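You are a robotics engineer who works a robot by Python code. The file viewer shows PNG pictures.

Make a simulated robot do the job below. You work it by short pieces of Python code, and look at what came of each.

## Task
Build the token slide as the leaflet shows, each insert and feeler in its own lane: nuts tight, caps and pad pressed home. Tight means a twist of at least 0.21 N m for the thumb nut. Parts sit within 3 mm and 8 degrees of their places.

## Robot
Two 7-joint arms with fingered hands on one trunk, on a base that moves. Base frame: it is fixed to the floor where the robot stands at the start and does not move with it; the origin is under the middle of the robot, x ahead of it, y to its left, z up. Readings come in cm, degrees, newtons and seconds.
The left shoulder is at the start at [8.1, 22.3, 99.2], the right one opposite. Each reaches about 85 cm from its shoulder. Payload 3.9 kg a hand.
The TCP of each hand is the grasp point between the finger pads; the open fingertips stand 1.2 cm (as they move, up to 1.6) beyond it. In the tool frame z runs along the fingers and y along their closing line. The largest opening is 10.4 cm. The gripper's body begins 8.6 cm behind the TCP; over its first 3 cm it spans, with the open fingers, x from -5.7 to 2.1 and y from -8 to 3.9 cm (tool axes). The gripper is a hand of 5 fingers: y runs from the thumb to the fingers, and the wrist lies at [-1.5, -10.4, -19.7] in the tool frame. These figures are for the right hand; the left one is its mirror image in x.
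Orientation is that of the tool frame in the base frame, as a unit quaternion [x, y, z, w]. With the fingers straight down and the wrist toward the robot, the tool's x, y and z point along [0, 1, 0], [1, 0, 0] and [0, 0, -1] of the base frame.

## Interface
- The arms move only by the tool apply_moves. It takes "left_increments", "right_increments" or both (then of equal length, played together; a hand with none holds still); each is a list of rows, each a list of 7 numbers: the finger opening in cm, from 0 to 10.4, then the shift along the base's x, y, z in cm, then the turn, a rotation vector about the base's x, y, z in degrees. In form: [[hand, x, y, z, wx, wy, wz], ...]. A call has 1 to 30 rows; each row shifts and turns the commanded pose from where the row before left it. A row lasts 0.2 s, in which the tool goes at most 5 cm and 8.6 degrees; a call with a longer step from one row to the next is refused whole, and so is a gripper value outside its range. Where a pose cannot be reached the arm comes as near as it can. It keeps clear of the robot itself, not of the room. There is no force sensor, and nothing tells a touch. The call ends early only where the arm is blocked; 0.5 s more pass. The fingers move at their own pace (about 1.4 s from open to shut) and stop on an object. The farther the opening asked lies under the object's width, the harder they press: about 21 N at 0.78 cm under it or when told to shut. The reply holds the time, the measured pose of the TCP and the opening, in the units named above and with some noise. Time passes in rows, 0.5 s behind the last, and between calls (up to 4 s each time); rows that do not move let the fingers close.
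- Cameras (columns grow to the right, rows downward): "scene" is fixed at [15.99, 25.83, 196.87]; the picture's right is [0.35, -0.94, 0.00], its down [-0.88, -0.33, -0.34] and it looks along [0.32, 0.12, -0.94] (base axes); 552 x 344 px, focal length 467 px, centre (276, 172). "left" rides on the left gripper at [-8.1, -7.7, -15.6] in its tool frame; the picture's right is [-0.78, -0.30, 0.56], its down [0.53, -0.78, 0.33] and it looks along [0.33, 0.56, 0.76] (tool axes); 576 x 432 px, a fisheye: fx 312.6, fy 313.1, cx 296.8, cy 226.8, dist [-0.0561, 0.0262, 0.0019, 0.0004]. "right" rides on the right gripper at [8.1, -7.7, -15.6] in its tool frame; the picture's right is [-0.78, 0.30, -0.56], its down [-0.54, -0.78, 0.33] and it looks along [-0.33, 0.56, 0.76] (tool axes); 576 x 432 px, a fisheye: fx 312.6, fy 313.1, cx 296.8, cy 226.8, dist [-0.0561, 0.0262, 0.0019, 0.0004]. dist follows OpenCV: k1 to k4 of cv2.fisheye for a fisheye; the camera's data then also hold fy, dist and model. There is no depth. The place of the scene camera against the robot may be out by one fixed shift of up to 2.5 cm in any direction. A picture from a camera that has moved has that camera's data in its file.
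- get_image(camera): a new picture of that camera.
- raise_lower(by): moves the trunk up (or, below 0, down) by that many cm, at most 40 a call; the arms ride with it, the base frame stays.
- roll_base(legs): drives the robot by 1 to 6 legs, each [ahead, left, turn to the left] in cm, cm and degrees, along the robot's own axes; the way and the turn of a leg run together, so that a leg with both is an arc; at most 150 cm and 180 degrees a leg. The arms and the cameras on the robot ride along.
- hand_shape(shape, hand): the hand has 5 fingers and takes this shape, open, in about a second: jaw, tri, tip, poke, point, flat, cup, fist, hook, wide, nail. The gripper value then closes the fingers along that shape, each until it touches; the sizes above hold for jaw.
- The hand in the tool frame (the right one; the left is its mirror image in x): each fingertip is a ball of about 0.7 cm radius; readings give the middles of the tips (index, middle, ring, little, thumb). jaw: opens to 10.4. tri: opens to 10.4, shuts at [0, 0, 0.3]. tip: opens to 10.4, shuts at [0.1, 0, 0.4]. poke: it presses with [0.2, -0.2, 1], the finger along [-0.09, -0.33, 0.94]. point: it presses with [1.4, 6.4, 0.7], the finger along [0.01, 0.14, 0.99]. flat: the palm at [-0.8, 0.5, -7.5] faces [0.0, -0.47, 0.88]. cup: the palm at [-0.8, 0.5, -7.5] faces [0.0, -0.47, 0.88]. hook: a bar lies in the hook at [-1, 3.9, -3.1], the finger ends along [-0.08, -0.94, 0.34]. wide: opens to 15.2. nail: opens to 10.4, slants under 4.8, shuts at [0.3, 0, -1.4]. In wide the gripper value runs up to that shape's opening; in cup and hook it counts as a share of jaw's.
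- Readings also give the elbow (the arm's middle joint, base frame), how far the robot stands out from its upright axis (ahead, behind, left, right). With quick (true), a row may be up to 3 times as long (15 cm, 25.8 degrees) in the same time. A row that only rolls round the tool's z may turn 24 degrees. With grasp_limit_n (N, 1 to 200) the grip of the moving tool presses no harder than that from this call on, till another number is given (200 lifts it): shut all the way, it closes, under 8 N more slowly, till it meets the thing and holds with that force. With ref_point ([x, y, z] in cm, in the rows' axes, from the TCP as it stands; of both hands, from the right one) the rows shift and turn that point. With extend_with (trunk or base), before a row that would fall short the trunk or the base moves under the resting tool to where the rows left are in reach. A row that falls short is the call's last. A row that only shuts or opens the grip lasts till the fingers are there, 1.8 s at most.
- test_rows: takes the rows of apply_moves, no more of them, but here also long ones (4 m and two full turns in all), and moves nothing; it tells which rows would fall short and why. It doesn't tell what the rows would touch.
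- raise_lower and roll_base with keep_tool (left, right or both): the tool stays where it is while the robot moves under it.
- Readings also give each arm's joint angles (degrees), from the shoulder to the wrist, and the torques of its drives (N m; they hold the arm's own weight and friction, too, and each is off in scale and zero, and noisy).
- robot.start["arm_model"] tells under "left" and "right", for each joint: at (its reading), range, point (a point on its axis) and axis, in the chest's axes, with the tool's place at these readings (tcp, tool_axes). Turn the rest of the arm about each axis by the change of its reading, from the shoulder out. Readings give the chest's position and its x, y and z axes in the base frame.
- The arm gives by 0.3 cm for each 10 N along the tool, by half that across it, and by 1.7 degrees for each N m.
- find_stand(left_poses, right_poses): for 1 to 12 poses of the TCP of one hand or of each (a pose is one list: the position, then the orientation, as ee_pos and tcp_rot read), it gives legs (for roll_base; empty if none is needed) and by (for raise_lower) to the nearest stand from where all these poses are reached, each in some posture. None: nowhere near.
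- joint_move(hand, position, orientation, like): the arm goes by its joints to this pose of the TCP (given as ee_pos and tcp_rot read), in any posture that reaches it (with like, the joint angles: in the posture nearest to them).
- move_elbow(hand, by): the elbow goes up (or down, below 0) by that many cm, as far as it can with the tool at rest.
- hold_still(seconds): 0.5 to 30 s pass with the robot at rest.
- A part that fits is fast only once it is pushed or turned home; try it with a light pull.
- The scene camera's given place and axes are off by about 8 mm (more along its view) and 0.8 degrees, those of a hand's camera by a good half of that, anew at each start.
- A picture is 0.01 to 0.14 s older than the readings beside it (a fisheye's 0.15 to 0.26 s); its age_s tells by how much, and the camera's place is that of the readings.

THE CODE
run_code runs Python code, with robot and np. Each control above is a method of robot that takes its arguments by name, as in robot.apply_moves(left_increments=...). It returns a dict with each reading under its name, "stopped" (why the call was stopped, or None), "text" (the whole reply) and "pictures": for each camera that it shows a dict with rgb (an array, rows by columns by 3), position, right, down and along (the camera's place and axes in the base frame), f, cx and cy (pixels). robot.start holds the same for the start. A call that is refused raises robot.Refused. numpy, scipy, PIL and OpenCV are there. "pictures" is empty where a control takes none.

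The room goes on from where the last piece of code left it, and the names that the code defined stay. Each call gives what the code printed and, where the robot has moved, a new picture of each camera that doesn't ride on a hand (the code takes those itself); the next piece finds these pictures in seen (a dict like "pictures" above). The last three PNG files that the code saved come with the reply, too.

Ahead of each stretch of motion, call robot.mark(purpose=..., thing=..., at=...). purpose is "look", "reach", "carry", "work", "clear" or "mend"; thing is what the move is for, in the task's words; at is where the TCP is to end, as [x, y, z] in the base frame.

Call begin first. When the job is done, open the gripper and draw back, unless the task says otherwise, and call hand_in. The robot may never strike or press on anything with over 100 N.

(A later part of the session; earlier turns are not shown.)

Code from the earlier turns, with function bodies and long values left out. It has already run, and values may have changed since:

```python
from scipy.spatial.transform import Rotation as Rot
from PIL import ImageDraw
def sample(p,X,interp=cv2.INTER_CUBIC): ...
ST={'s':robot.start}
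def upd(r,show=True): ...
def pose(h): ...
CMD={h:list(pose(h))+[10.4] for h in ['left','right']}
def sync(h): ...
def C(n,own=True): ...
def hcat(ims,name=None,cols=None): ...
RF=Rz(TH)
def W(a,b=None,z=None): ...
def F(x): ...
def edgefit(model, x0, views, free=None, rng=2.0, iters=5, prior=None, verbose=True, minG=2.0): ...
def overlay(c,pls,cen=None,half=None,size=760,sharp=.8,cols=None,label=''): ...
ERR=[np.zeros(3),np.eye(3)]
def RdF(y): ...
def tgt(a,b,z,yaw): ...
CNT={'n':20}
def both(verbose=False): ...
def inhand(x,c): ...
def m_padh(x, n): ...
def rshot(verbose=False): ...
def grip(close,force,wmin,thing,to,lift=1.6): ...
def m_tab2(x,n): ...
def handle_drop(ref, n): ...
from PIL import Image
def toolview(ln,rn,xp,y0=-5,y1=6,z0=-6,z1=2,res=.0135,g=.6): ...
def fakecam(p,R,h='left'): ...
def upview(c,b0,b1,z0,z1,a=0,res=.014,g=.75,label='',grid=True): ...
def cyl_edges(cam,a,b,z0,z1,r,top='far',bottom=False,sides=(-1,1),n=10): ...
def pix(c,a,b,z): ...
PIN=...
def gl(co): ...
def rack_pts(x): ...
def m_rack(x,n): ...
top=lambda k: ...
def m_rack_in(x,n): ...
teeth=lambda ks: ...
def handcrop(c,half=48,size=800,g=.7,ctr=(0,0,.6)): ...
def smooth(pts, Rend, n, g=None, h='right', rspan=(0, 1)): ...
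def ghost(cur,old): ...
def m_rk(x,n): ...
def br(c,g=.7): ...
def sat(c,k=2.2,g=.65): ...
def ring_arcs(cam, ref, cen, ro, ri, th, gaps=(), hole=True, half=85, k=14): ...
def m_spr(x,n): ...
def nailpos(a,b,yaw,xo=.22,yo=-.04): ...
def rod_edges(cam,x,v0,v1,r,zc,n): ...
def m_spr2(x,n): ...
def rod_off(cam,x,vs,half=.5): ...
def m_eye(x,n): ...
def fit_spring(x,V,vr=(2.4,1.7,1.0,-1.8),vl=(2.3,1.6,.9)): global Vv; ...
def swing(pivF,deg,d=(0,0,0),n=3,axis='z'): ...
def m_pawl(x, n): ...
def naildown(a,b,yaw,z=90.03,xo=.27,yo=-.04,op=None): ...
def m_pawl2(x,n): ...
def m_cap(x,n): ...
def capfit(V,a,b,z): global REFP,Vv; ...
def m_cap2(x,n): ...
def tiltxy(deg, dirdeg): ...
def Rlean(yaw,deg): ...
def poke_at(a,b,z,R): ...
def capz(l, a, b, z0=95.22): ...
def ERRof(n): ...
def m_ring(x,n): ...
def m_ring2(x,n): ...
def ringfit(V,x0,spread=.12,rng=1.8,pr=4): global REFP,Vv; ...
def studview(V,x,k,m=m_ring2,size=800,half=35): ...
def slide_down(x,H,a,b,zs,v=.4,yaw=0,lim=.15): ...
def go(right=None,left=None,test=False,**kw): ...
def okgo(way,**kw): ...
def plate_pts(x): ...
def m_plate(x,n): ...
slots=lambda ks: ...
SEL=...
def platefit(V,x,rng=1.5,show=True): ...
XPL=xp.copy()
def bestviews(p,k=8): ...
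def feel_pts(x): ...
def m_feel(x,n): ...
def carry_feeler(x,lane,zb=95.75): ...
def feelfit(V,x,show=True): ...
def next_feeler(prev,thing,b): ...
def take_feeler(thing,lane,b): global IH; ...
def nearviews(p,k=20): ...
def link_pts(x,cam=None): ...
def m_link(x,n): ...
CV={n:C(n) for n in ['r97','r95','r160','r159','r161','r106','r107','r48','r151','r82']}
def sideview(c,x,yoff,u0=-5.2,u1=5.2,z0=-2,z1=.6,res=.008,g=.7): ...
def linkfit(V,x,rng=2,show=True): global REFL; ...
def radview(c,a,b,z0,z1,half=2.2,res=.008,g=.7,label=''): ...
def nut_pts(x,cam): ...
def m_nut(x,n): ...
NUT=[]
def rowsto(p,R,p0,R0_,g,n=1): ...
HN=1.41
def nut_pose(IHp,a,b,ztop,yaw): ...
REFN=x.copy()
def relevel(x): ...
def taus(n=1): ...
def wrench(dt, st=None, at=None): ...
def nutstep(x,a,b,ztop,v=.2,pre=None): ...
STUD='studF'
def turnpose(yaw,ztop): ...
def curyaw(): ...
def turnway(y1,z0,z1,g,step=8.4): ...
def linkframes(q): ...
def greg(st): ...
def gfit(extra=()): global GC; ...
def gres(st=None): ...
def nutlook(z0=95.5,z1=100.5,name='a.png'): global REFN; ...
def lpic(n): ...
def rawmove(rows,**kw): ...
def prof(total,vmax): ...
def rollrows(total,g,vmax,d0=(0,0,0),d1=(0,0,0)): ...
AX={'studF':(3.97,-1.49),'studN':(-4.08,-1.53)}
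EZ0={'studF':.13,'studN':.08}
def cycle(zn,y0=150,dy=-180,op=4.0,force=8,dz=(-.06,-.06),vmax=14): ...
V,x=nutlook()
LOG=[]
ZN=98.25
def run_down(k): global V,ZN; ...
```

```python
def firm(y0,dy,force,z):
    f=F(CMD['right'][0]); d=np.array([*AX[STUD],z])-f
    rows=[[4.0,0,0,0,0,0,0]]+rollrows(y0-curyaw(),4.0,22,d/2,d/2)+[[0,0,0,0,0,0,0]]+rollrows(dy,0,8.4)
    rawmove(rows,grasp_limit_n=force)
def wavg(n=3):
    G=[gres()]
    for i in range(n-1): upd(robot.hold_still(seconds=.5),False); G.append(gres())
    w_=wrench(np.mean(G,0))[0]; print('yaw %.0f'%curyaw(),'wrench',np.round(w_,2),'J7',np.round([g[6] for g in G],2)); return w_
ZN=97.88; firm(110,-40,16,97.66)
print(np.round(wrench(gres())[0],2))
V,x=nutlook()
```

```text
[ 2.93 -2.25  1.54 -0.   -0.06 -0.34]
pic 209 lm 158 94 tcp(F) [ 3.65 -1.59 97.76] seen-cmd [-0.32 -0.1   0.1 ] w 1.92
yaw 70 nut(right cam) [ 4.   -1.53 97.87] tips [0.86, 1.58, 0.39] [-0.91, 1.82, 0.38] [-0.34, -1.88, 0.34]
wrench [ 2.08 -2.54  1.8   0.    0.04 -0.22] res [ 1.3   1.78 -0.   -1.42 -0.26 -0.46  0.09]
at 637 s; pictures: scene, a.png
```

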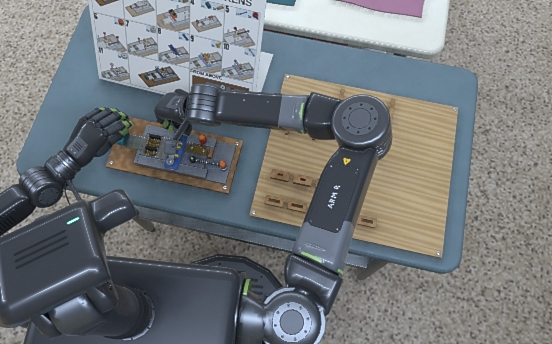

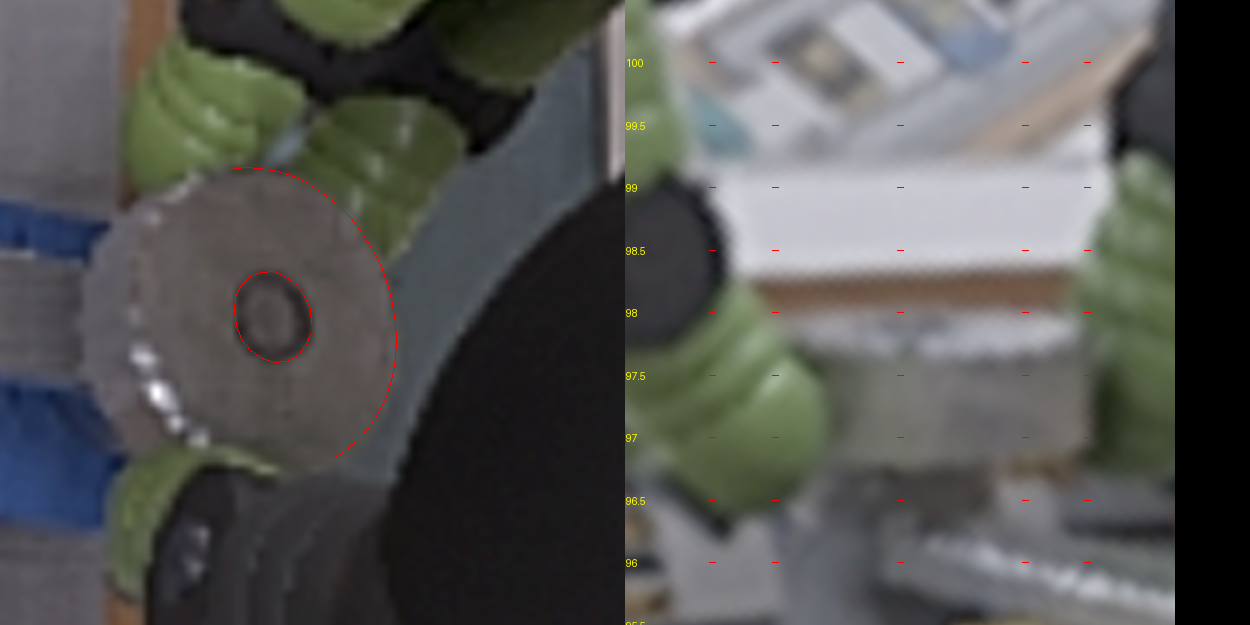

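```python
rawmove([[0,0,0,0,0,0,0]]+rollrows(-24,0,8.4),grasp_limit_n=20)
print(np.round(wrench(gres())[0],2),np.round(gres(),2))
w_=wavg(3)
V,x=nutlook()
```

```text
[  4.52 -17.16   3.53   0.    -0.09  -0.19] [ 1.64  7.77 -3.25 -2.28 -0.38 -3.63 -0.5 ]
yaw 46 wrench [  4.48 -17.25   2.97   0.02  -0.03  -0.11] J7 [-0.5  -0.54 -0.55]
pic 210 lm 204 114 tcp(F) [ 3.56 -0.86 97.85] seen-cmd [-0.41  0.63  0.19] w 0.98
yaw 46 nut(right cam) [ 4.01 -1.52 97.94] tips [0.88, 0.93, 0.28] [-0.79, 1.69, 0.41] [1.21, 0.15, -0.24]
wrench [  4.42 -17.36   2.79   0.03   0.01  -0.07] res [ 1.58  7.95 -3.65 -2.34 -0.2  -3.57 -0.55]
at 640 s; pictures: scene, a.png
```

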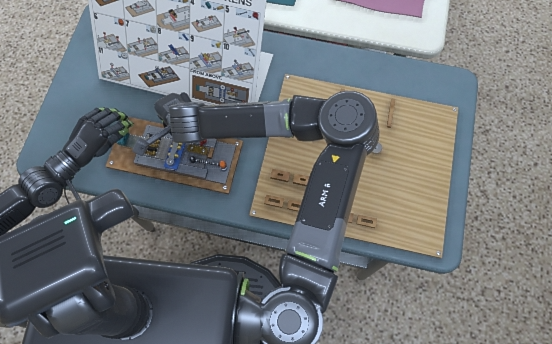

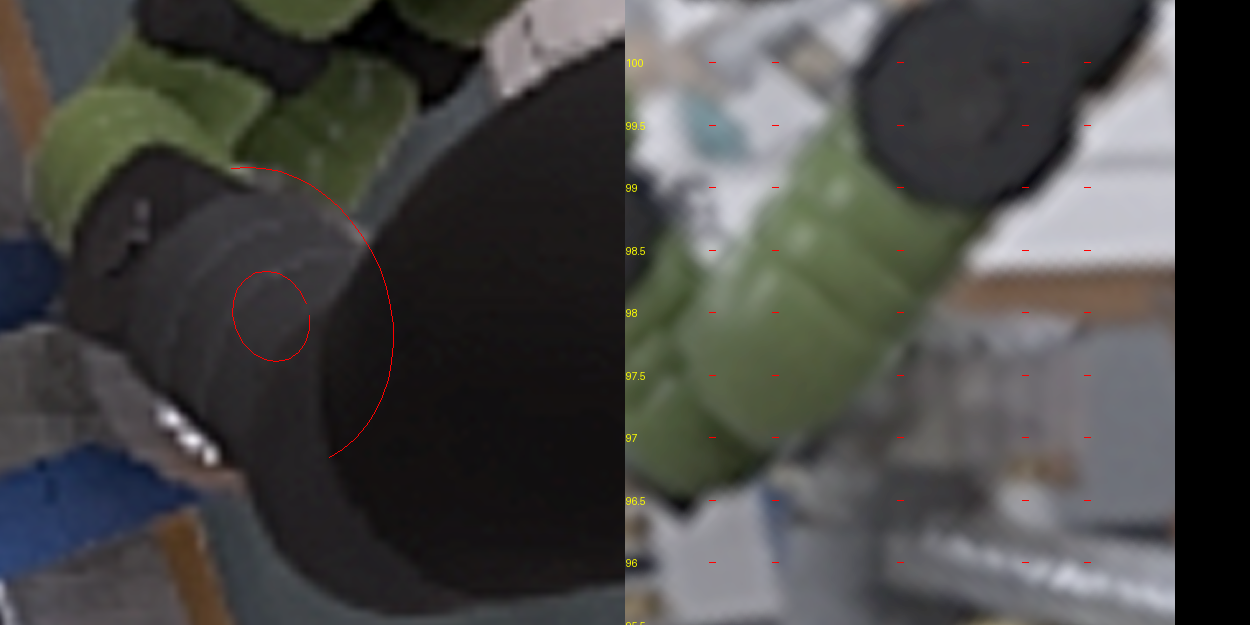

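```python
robot.mark(purpose='mend',thing='first thumb nut',at=list(W(4.0,-1.5,99.2)))
rawmove([[2.0,0,0,.5,0,0,0],[3.0,0,0,.6,0,0,0],[4.2,0,0,.3,0,0,0],[4.2,0,0,0,0,0,0]],grasp_limit_n=8)
V,x=nutlook()
hcat([radview(lpic(n),4.01,-1.53,95,99,half=2,res=.005,label=n) for n in ['l209',list(V)[1]]],'b.png',2)
```

```text
pic 211 lm 237 92 tcp(F) [ 3.87 -1.59 99.16] seen-cmd [-0.1 -0.1  0.1] w 4.32
yaw 46 nut(right cam) [ 3.94 -1.55 98.01] tips [0.89, 2.86, 0.38] [-0.83, 2.78, 0.37] [0.03, -2.96, 0.27]
wrench [ 0.1  -0.05  0.01 -0.    0.01  0.01] res [-0.04  0.04  0.01 -0.08 -0.   -0.01 -0.01]
at 642 s; pictures: scene, a.png, b.png
```

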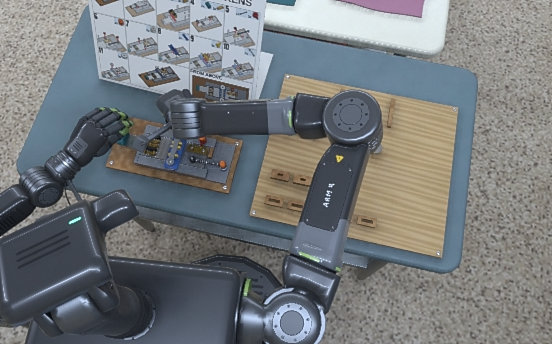

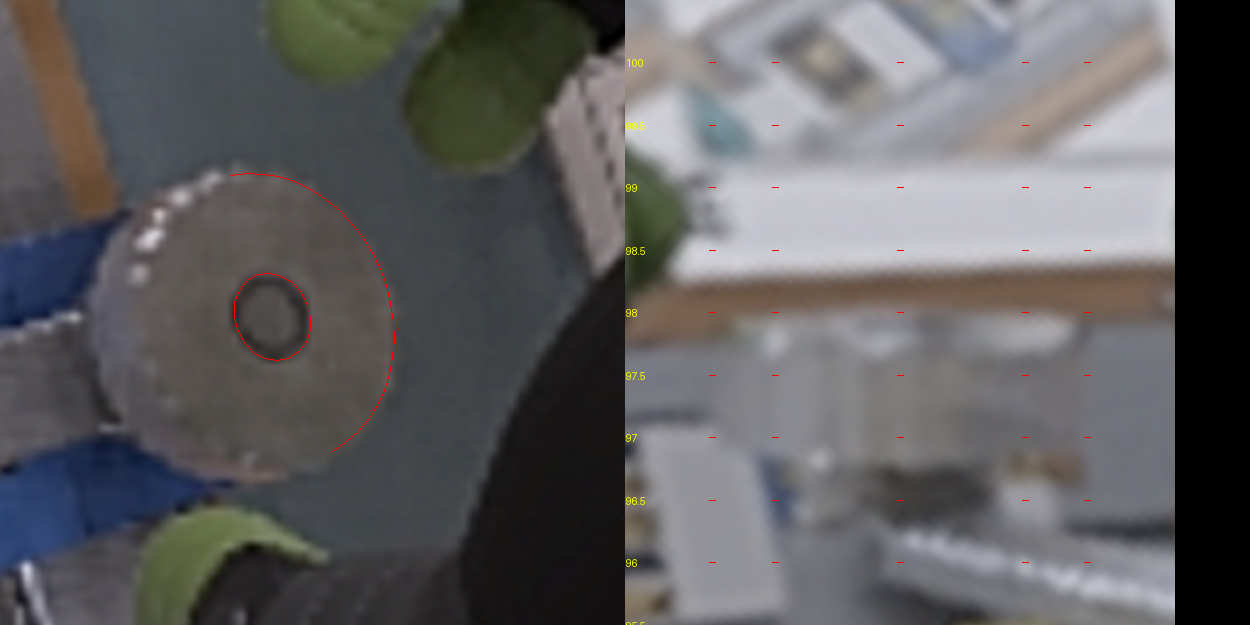

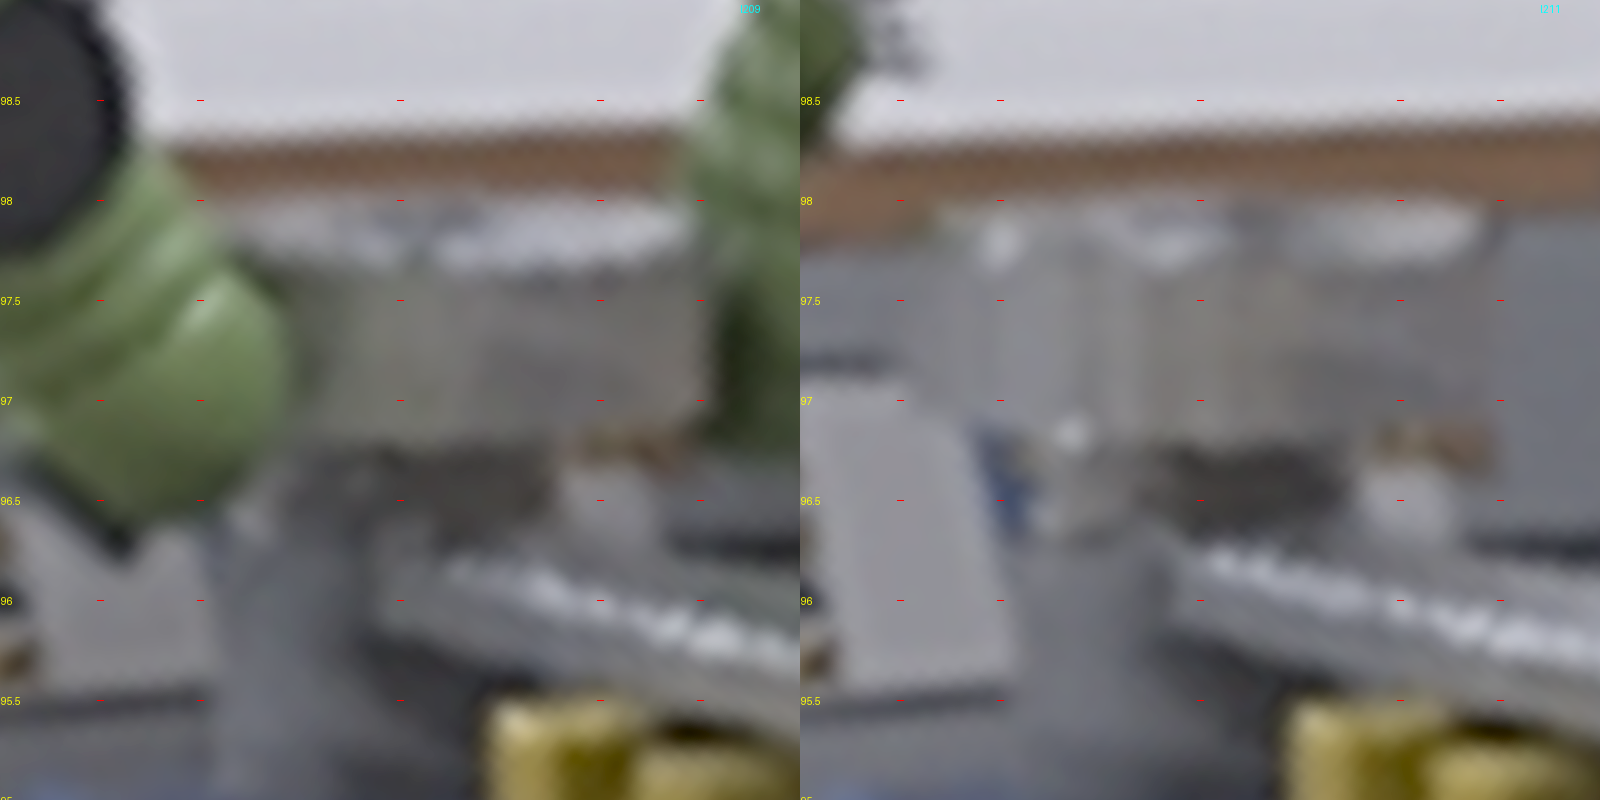

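```python
robot.mark(purpose='work',thing='first thumb nut',at=list(W(4.01,-1.53,97.7)))
p_=W(4.02,-1.48,97.57); R_=RdF(92)
okgo(smooth([p_+[0,0,.8],p_],R_,8,4.0),w=8.55,show=False)
rawmove([[0,0,0,0,0,0,0]],grasp_limit_n=16); print('gripped',np.round(wrench(gres())[0],2),np.round(gres(),2),ST['s']['right_fingertips'])
V0=both()
rawmove(rollrows(-20,0,8.4)); print('turned',np.round(wrench(gres())[0],2),np.round(gres(),2),ST['s']['right_fingertips'])
V,x=nutlook()
hcat([radview(lpic(n),4.01,-1.53,95,99,half=2,res=.005,label=n) for n in [list(V0)[1],list(V)[1]]],'b.png',2)
```

```text
gripped [ 0.3  -0.4   0.04 -0.02 -0.03 -0.04] [-0.03  0.18 -0.03 -0.12 -0.1  -0.07  0.  ] [[0.89, 1.78, 0.39], [-0.88, 1.75, 0.42], [-2.51, -0.76, -5.73], [-3.65, -0.71, -6.35], [0.04, -1.94, 0.24]]
pic 212 lm 138 101 tcp(F) [ 3.9  -1.69 97.67] seen-cmd [-0.12 -0.21  0.1 ] w 2.24
turned [ 2.78 -0.95  1.62  0.01  0.02 -0.13] [ 1.37  1.53  0.35 -1.53 -0.4  -0.15  0.03] [[1.02, 1.56, 0.43], [-0.88, 1.75, 0.42], [-2.51, -0.39, -6.5], [-3.7, -0.52, -6.97], [-0.41, -1.95, 0.18]]
pic 213 lm 157 93 tcp(F) [ 3.79 -1.57 97.66] seen-cmd [-0.23 -0.09  0.09] w 2.08
yaw 72 nut(right cam) [ 3.99 -1.51 97.85] tips [0.89, 1.6, 0.3] [-0.88, 1.75, 0.42] [-0.41, -1.95, 0.18]
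wrench [ 3.07  0.23  0.74  0.05  0.03 -0.14] res [ 0.95  1.69  0.37 -1.55 -0.42  0.02  0.06]
at 648 s; pictures: scene, a.png, b.png
```

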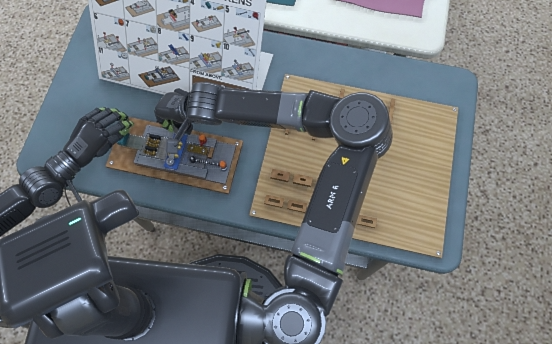

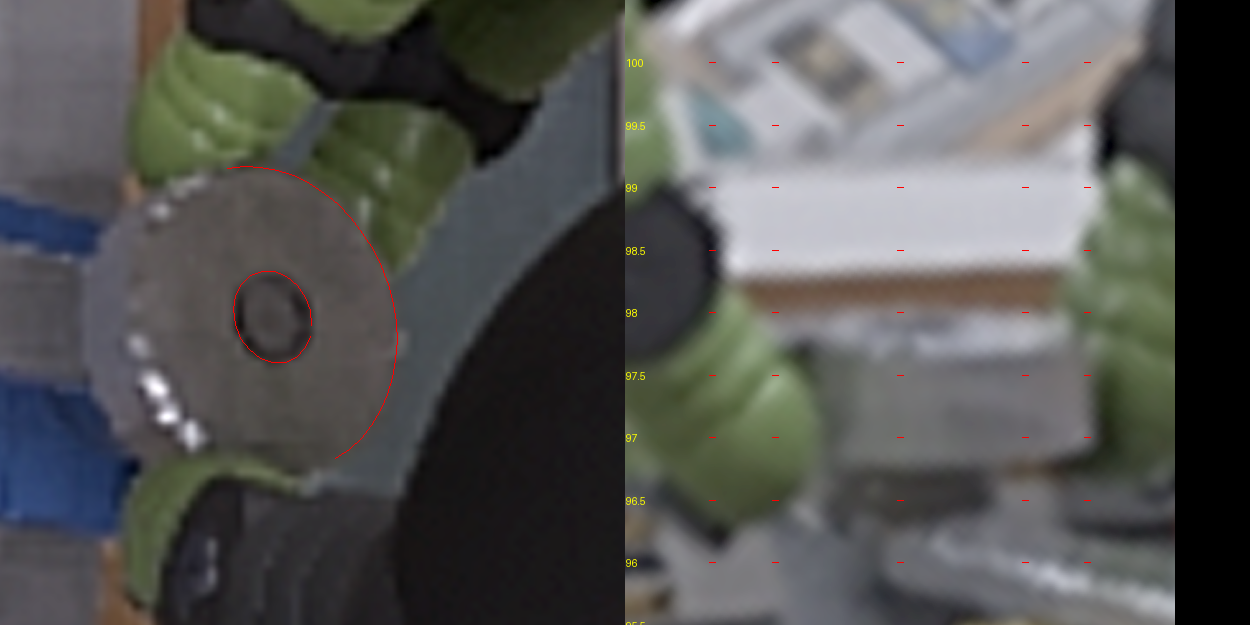

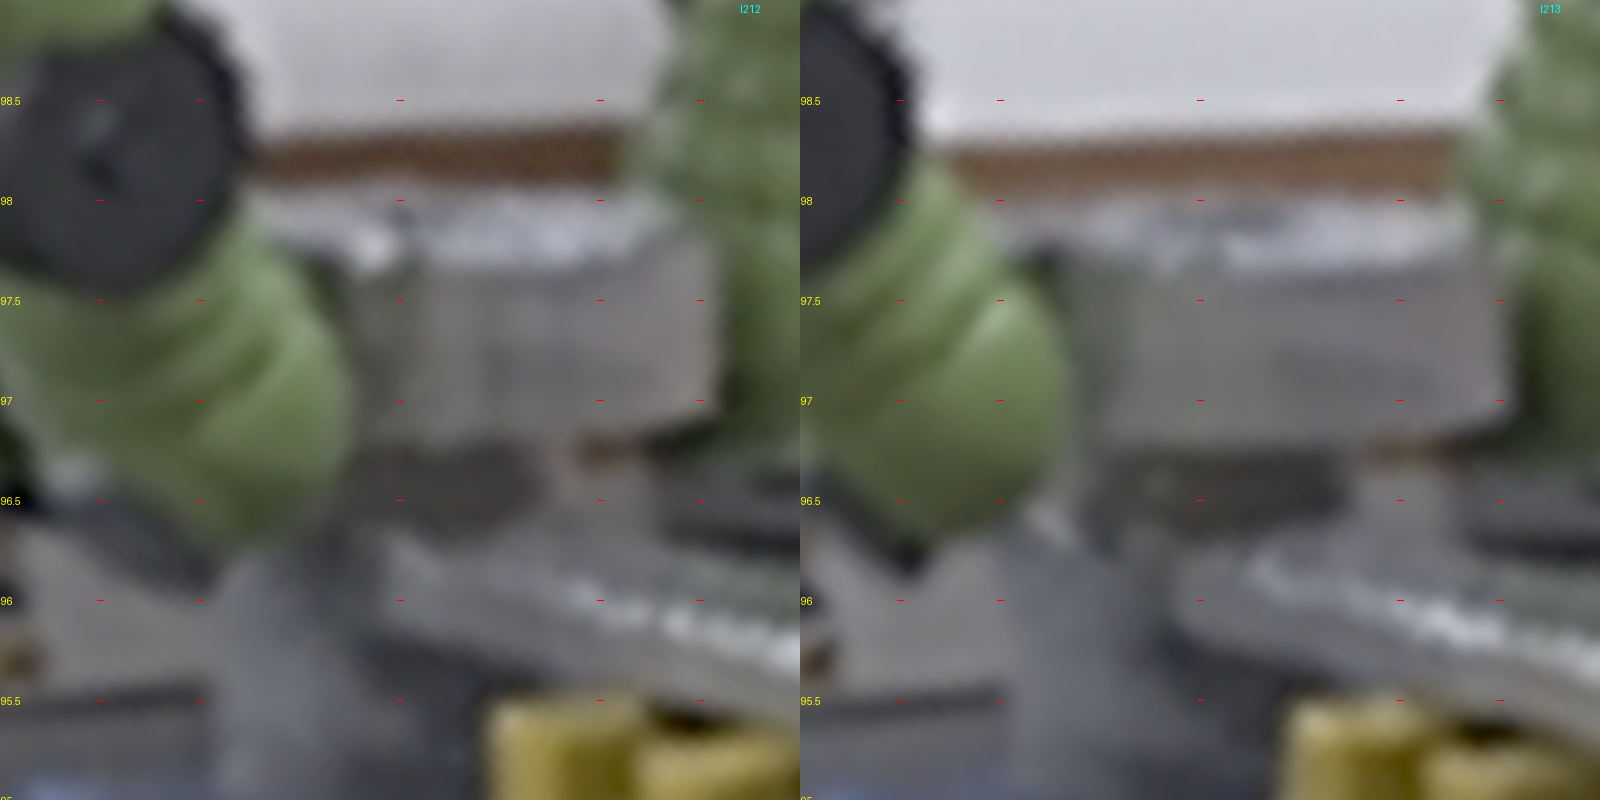

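```python
TR=[]
def twist(dy,d=(0,0,0)):
    rawmove(rollrows(dy,0,8.4,d)); g=gres(); w_=wrench(g)[0]; R=CMD['right'][1]; ft=R.T@RF@w_[:3]
    print('yaw %.0f'%curyaw(),'wrench',np.round(w_,2),'Ftool',np.round(ft,1),'res',np.round(g,2),'tips',[ST['s']['right_fingertips'][i] for i in (0,1,4)]); TR.append((curyaw(),w_,g)); return w_
w_=twist(-8.4)
V,x=nutlook()
hcat([handcrop(C(n),half=45,size=520) for n in ['r207','r208','r209','r212','r213',list(V)[0]]],'b.png',3)
```

```text
yaw 64 wrench [-2.    0.16  0.9   0.07  0.06 -0.18] Ftool [ 1.9 -0.7 -0.9] res [-0.38  0.36  0.47  0.66  0.41  0.25  0.26] tips [[0.9, 1.78, 0.41], [-0.91, 1.42, 0.19], [-0.06, -1.88, 0.21]]
pic 214 lm 192 98 tcp(F) [ 4.17 -1.71 97.67] seen-cmd [ 0.15 -0.23  0.1 ] w 2.12
yaw 64 nut(right cam) [ 4.   -1.53 97.89] tips [0.78, 1.81, 0.4] [-0.91, 1.42, 0.19] [-0.04, -2.0, 0.2]
wrench [-2.79  0.99  0.67  0.02  0.04 -0.2 ] res [-0.18 -0.98  0.49  0.97  0.52  0.38  0.29]
at 649 s; pictures: scene, a.png, b.png
```

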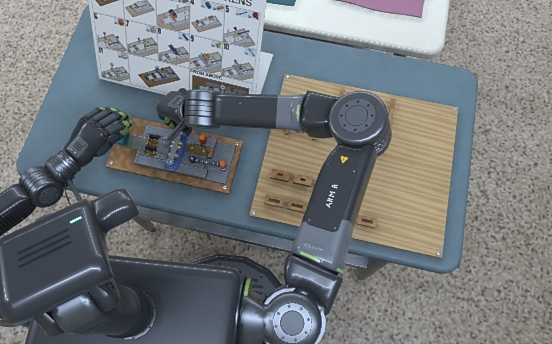

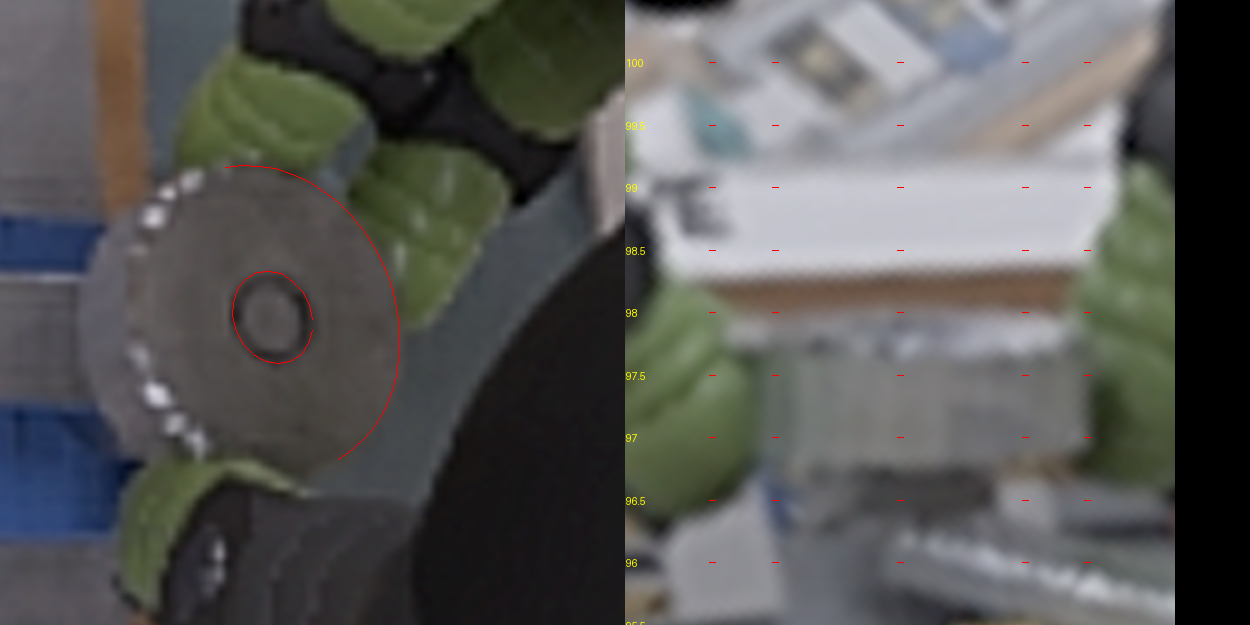

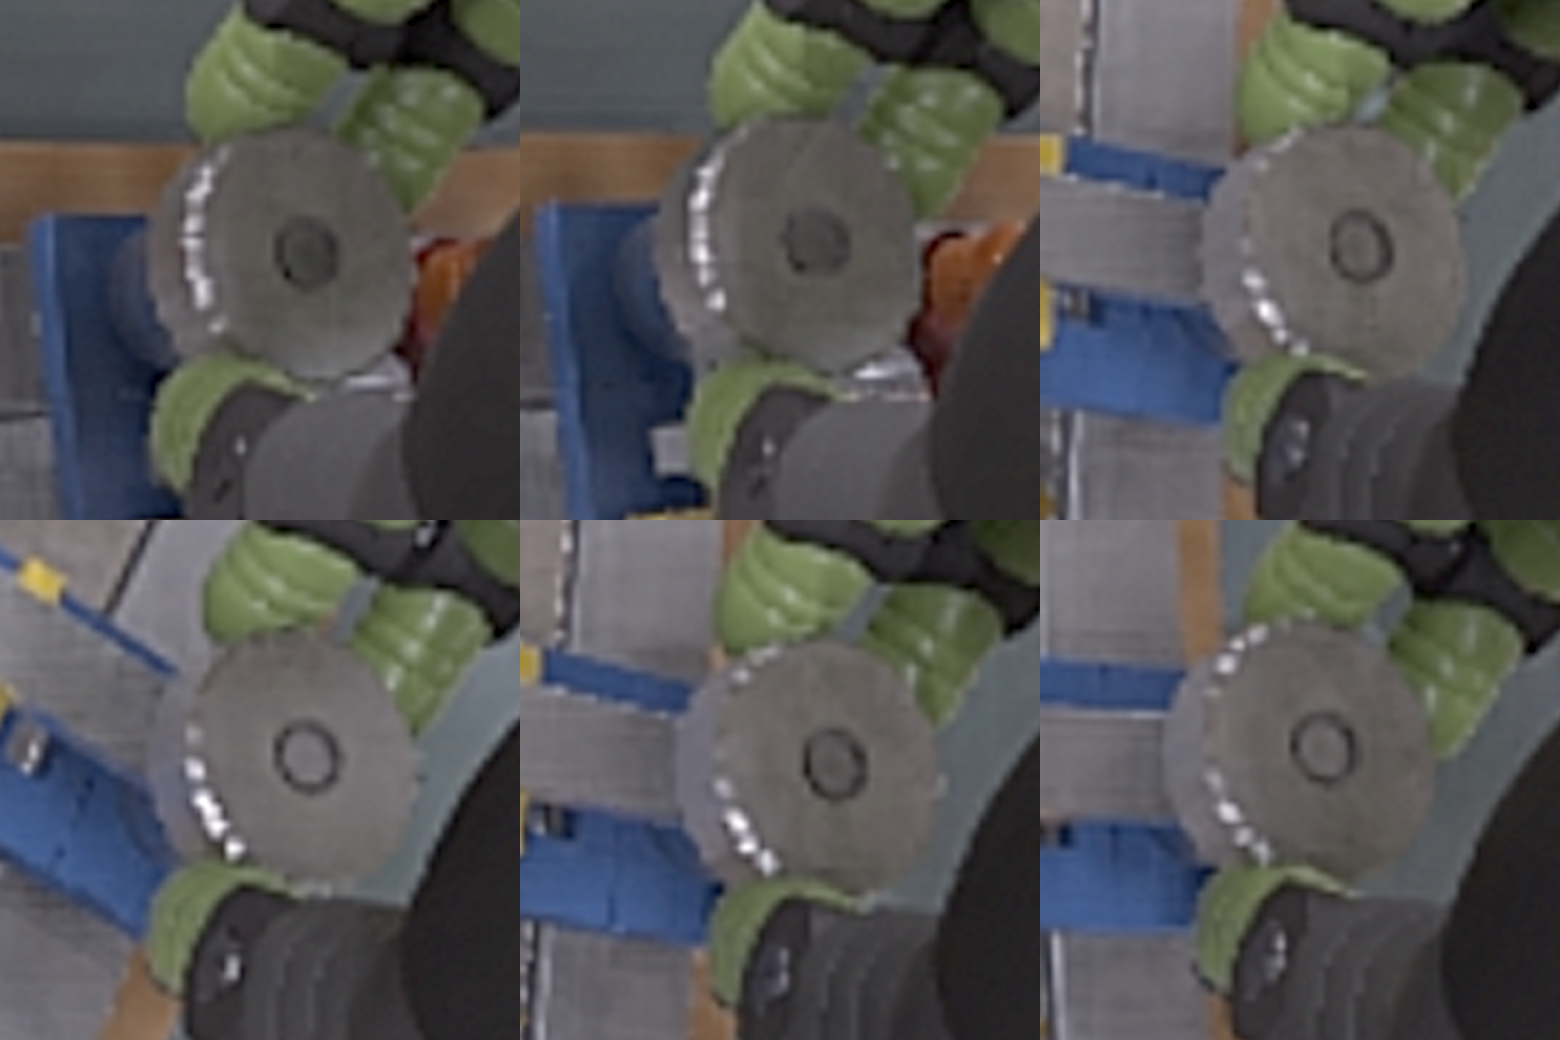

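```python
from scipy.ndimage import gaussian_filter
def nutfit(n,z=97.86):
    global REFN
    c=C(n); CV[n]=c; x=np.r_[PIN[STUD][0],PIN[STUD][1],z,0,0,0,1.4,.42,.99,HN,.8]; REFN=x.copy(); SEL[n]=['in','far']
    return edgefit(m_nut,x,{n:c},free=[0,1],rng=2.5,verbose=False)
def polar(n,r0=.3,r1=1.75,nr=145,nt=1440):
    c=C(n); x=nutfit(n); r=np.linspace(r0,r1,nr); t=np.radians(np.arange(nt)*360/nt); Rr,Tt=np.meshgrid(r,t,indexing='ij')
    return sample(c,W(np.stack([x[0]+Rr*np.cos(Tt),x[1]+Rr*np.sin(Tt),np.full_like(Rr,x[2])],-1))).astype(float)
ims=[]
for n in ['r207','r208','r209','r211','r212','r213','r214']:
    p=polar(n); g=p.mean(2); h=g-gaussian_filter(g,(3,30),mode=('nearest','wrap'))
    im=Image.fromarray(np.clip(128+h*14,0,255).astype(np.uint8)).convert('RGB'); d=ImageDraw.Draw(im); d.text((3,3),n,fill=(0,255,255))
    for k in range(0,360,15): d.line([(k*4,0),(k*4,6)],fill=(255,0,0))
    ims.append(im)
hcat(ims,'a.png',1)
```

```text
at 649 s; pictures: a.png
```

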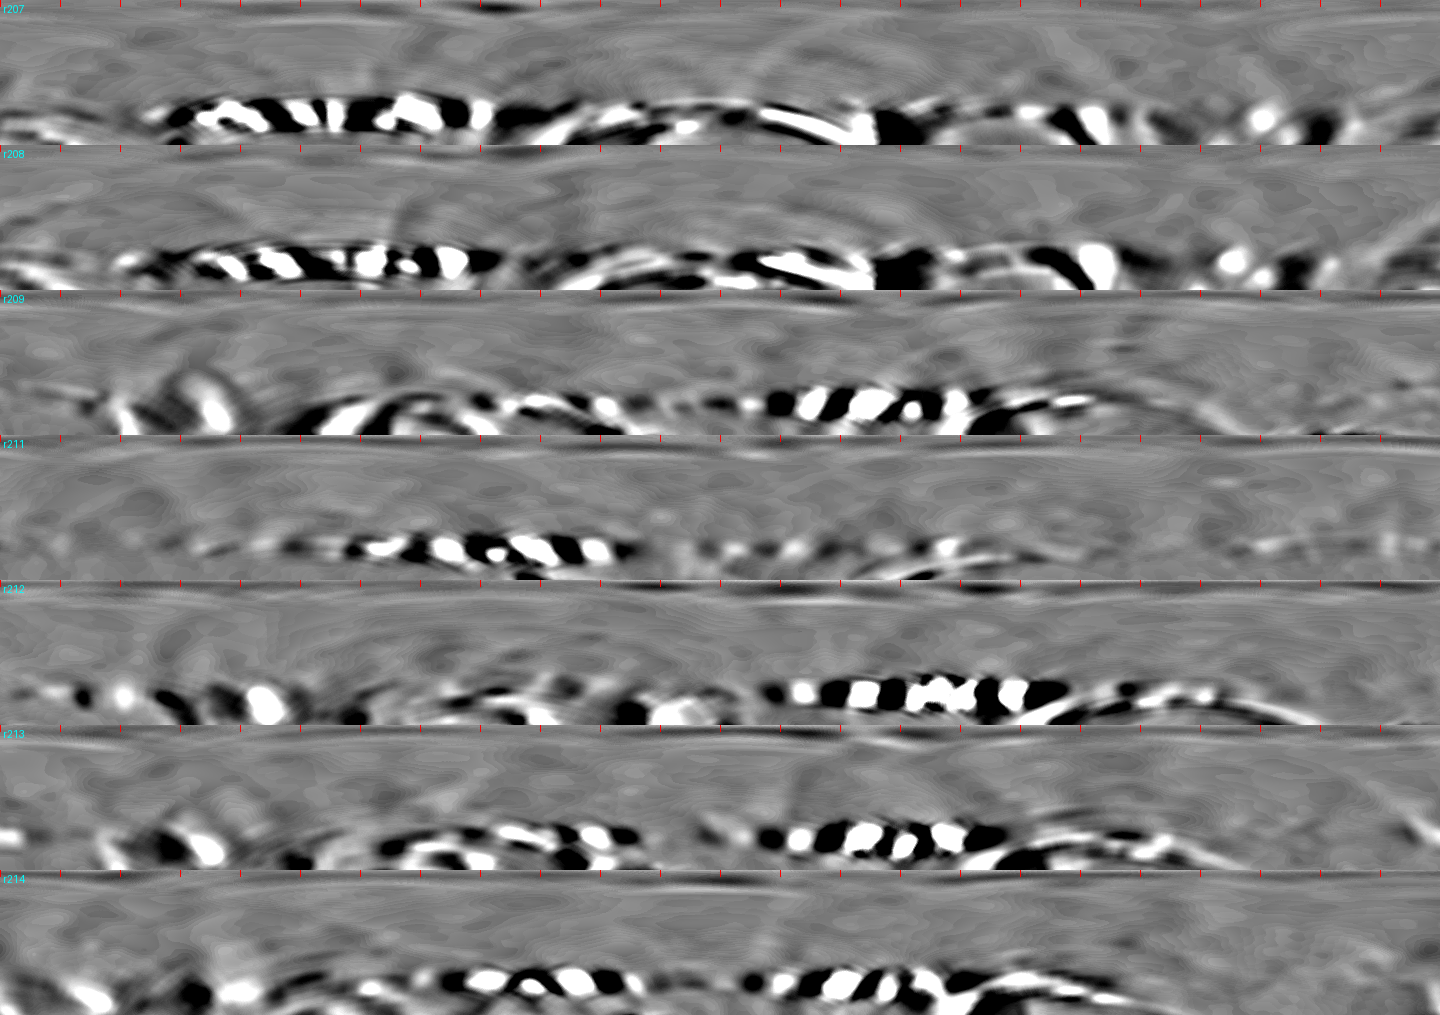

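```python
def rimstrip(names,name='b.png'):
    ims=[]
    for n in names:
        p=polar(n,1.05,1.7,65); g=p.mean(2); im=Image.fromarray(np.clip((g-60)*1.3,0,255).astype(np.uint8)).convert('RGB'); d=ImageDraw.Draw(im); d.text((3,3),n,fill=(0,255,255))
        for k in range(0,360,15): d.line([(k*4,0),(k*4,12)],fill=(255,0,0))
        ims.append(im)
    hcat(ims,name,1)
rawmove([[0,0,0,0,0,0,0]],grasp_limit_n=21); print('21 N',np.round(wrench(gres())[0],2))
NS=['r209','r211','r212','r213','r214']
for i in range(2):
    w_=twist(-6); c=rshot(); NS.append('r%d'%(CNT['n']-1)); print('   later',np.round(wrench(gres())[0],2))
    if ST['s']['right_fingertips'][4][0]>.15 or np.linalg.norm(w_[:2])>7: break
rimstrip(NS); handcrop(c,half=45,size=520).save('a.png')
```

```text
21 N [-3.05  1.69  0.67  0.05  0.07 -0.19]
yaw 58 wrench [-2.62  3.44 -0.05  0.01 -0.08 -0.4 ] Ftool [4.1 1.5 0. ] res [-0.51 -1.55  0.94  1.21  0.34  0.67  0.44] tips [[0.96, 1.86, 0.41], [-0.98, 1.38, 0.32], [-0.21, -1.78, 0.21]]
r215 lm 192 tcp [ 4.16 -1.74 97.66] seen-cmd [ 0.14 -0.26  0.09] w 2.0
   later [-2.48  3.45 -0.13  0.05  0.02 -0.28]
yaw 52 wrench [-2.67  3.54 -0.21  0.02 -0.05 -0.42] Ftool [4.3 1.1 0.2] res [-0.32 -1.69  0.81  1.09  0.38  0.69  0.48] tips [[0.82, 1.84, 0.35], [-0.98, 1.38, 0.32], [-0.21, -1.78, 0.21]]
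r216 lm 207 tcp [ 4.14 -1.74 97.68] seen-cmd [ 0.12 -0.26  0.11] w 1.93
   later [-3.07  3.62 -0.33  0.03 -0.01 -0.38]
at 652 s; pictures: scene, b.png, a.png
```

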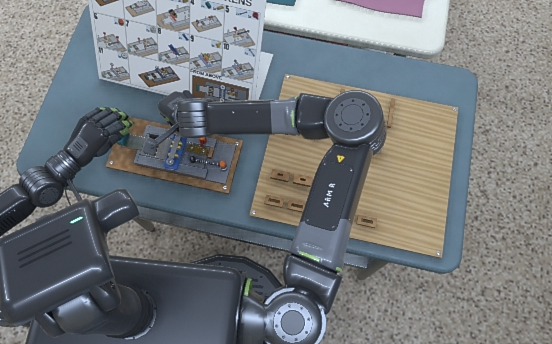

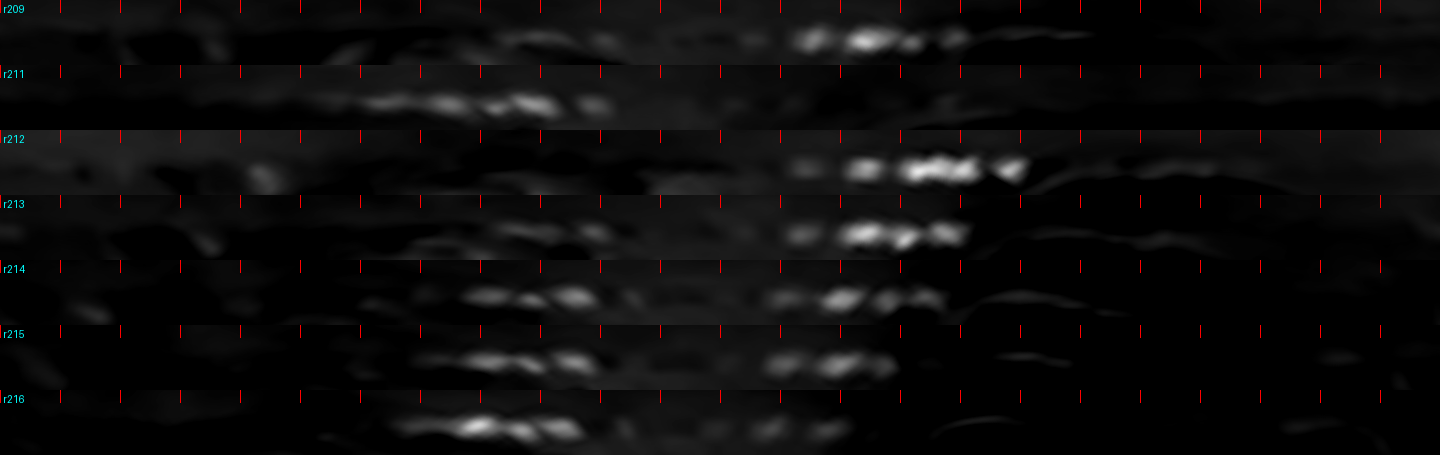

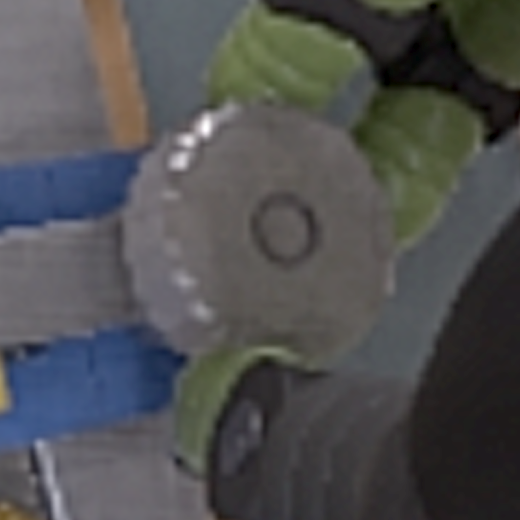

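```python
pl,Rl=pose('left'); 
Lp={'tcp':(0,0,0),'knuckle':(0,4,-5),'back':(0,0,-12),'back2':(0,-4,-16),'wrist':(1.5,-10.4,-19.7),'cam':(-8.1,-7.7,-15.6)}
for k,v in Lp.items(): print('L',k,np.round(F(pl+Rl@np.array(v)),1))
print('L elbow',np.round(F(ST['s']['left_elbow']),1))
for s in ('studF','studN'):
    R=RdF(-30); p=W(*PIN[s][:2],97.8)
    print(s,{k:np.round(F(p+R@np.array(v)),1).tolist() for k,v in {'thumbbase':(0,-8,-9),'wrist':(-1.5,-10.4,-19.7),'cam':(8.1,-7.7,-15.6)}.items()})
p=W(-4.05,-1.53,99.5)
rows=rowsto(p,RdF(90),CMD['right'][0],CMD['right'][1],4.0)+[[4,0,0,0,0,0,15]]*4+[[4,0,0,-1.8,0,0,0]]+[[4,0,0,0,0,0,-15]]*12
print(robot.test_rows(right_increments=[list(map(float,q)) for q in rows])['text'])
```

```text
L tcp [ 1.2 10.1 98.8]
L knuckle [ -0.7  10.5 104.9]
L back [ -7.8  14.4 105.5]
L back2 [-12.5  17.3 104.4]
L wrist [-17.4  22.2 101.4]
L cam [-17.8  11.5 100.2]
L elbow [-43.4  37.  107.2]
studF {'thumbbase': [-2.9, 2.5, 106.8], 'wrist': [-5.7, 2.4, 117.5], 'cam': [1.4, 9.3, 113.4]}
studN {'thumbbase': [-10.9, 2.5, 106.8], 'wrist': [-13.8, 2.4, 117.5], 'cam': [-6.6, 9.3, 113.4]}
every row is in reach
right fingertips at the last pose, as now bent (base frame): [[44.8, 62.8, 97.3], [43.8, 61.4, 97.5], [41.5, 60.6, 104.3], [40.9, 59.5, 104.8], [41.1, 63.2, 97.6]]
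at 652 s; pictures: scene
```

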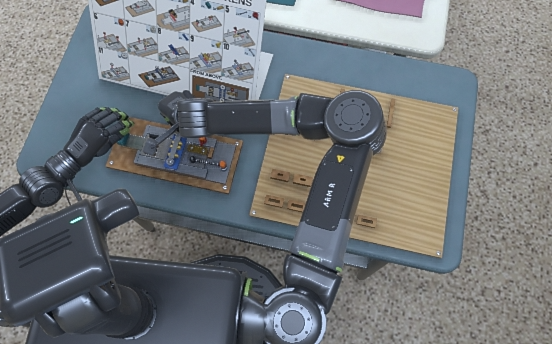

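```python
robot.mark(purpose='clear',thing='first thumb nut',at=list(W(4.0,-1.5,100)))
rawmove([[4.3,0,0,0,0,0,0],[4.3,0,0,.7,0,0,0],[4.3,0,0,1.3,0,0,0]],grasp_limit_n=8)
robot.mark(purpose='reach',thing='second thumb nut',at=list(W(11.88,-47.92,92.15)))
ERR[0]=RF@[-.05,-.2,.13]; ERR[1]=np.eye(3); p_,R_=tgt(11.88,-47.92,93.9,90)
okgo(smooth([W(4.4,-5,101),W(7,-22,101),W(11,-42,98.5),p_+RF@[0,.4,1.3],p_],R_,16,4.4,rspan=(.05,.8)),show=False)
V=both(); rn,lnm=list(V); CV.update(V); print(ST['s']['right_fingertips'])
REFN=NUT[1].copy(); SEL[rn]=['in','far']
xn=edgefit(m_nut,NUT[1],{rn:V[rn]},free=[0,1],rng=2.5)
hcat([overlay(br(V[rn],.85),m_nut(xn,rn),size=800,half=60),overlay(br(V[lnm],.85),m_plate(XPL,'l166'),half=60,size=800,cen=W(-.5,-1.5,95.8))],'a.png')
```

```text
pic 217 lm 313 186 tcp(F) [ 11.86 -47.92  93.9 ] seen-cmd [-0.07 -0.2   0.13] w 4.42
[[0.75, 2.92, 0.39], [-0.79, 2.82, 0.38], [-2.49, -0.68, -5.63], [-3.71, -0.8, -6.16], [0.04, -2.96, 0.21]]
fit [ 11.88 -47.88  92.17   0.     0.     0.     1.41   0.42   1.     1.35   0.8 ] sd [0.01 0.01] rms 0.21
at 659 s; pictures: scene, a.png
```

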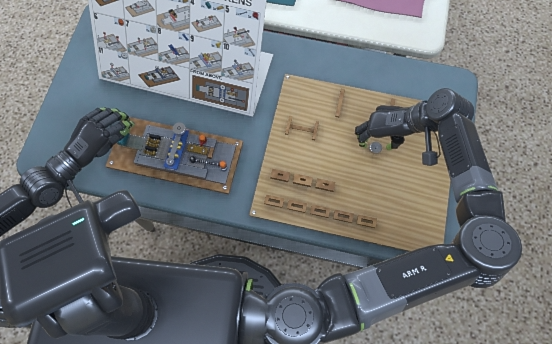

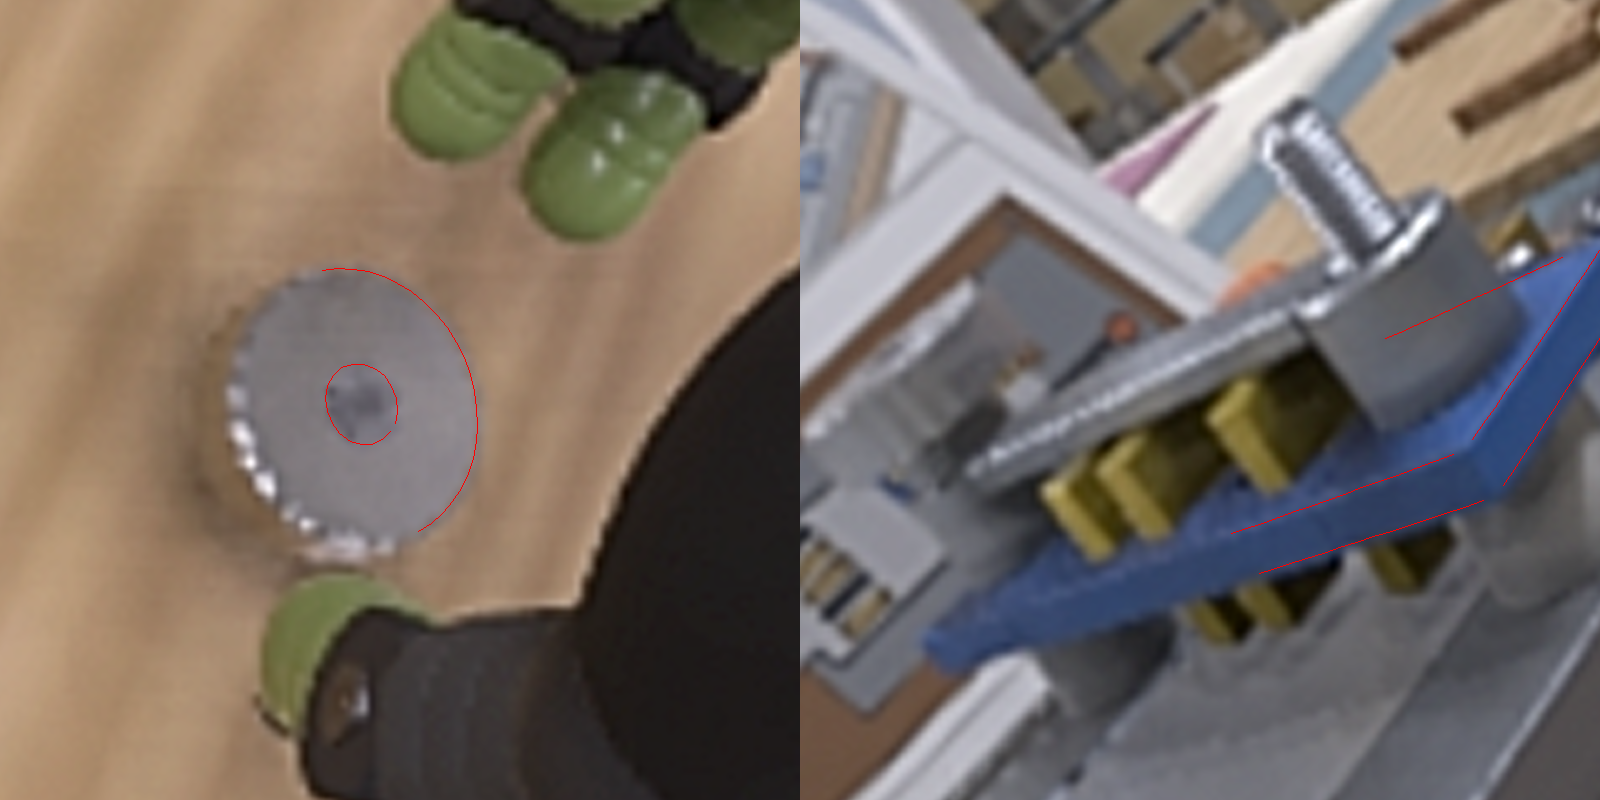

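```python
p_,R_=tgt(11.89,-47.97,92.16,90)
go(right=[(p_+[0,0,.7],R_,4.4,.6),(p_,R_,4.4,.4)],show=False)
c=rshot(); rn='r%d'%(CNT['n']-1); CV[rn]=c; SEL[rn]=['in','far']
xn=edgefit(m_nut,xn,{rn:c},free=[0,1],rng=2.5); ih=inhand(xn,c)[0]; print(ih)
assert abs(ih[0])<.15 and abs(ih[1]-.1)<.17 and abs(ih[2]+.03)<.12
way=grip(0.0,8,1.8,'second thumb nut',W(-4.02,-1.54,98.3),lift=1.5)
go(right=[(way[0][0],None,None,.6)],show=False)
c=rshot(); print(ST['s']['right_fingertips']); rn='r%d'%(CNT['n']-1); CV[rn]=c
SEL[rn]=['in','far','kb']
x=xn.copy(); x[2]+=1.5; x[9]=1.41; REFN=x.copy()
x=edgefit(m_nut,x,{rn:c},free=[0,1,2,4,5],rng=3,prior=[.3,.3,.03,5,2,2]+[1]*5); IH=inhand(x,c); print(IH[0])
overlay(br(c,.85),m_nut(x,rn),size=700,half=50).save('a.png')
```

```text
r218 lm 304 tcp [ 11.89 -47.94  92.11] seen-cmd [-0.07 -0.16  0.08] w 4.42
fit [ 11.88 -47.87  92.17   0.     0.     0.     1.41   0.42   1.     1.35   0.8 ] sd [0.01 0.01] rms 0.28
[ 0.01  0.07 -0.06]
closed 2.52 [0.89, 1.82, 0.42] [-0.02, -2.4, 0.28]
r219 lm 312 tcp [ 11.89 -47.99  93.62] seen-cmd [-0.07 -0.22  0.09] w 2.17
[[0.74, 1.7, 0.32], [-0.8, 1.6, 0.43], [-2.48, -0.46, -6.52], [-3.72, -0.5, -6.92], [-0.11, -2.12, 0.25]]
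fit [ 11.8  -48.08  93.7    0.    -0.35  -2.45   1.41   0.42   1.     1.41   0.8 ] sd [0.04 0.04 0.07 1.4  1.58] rms 0.23
[ 0.09 -0.09 -0.08]
at 664 s; pictures: scene, a.png
```

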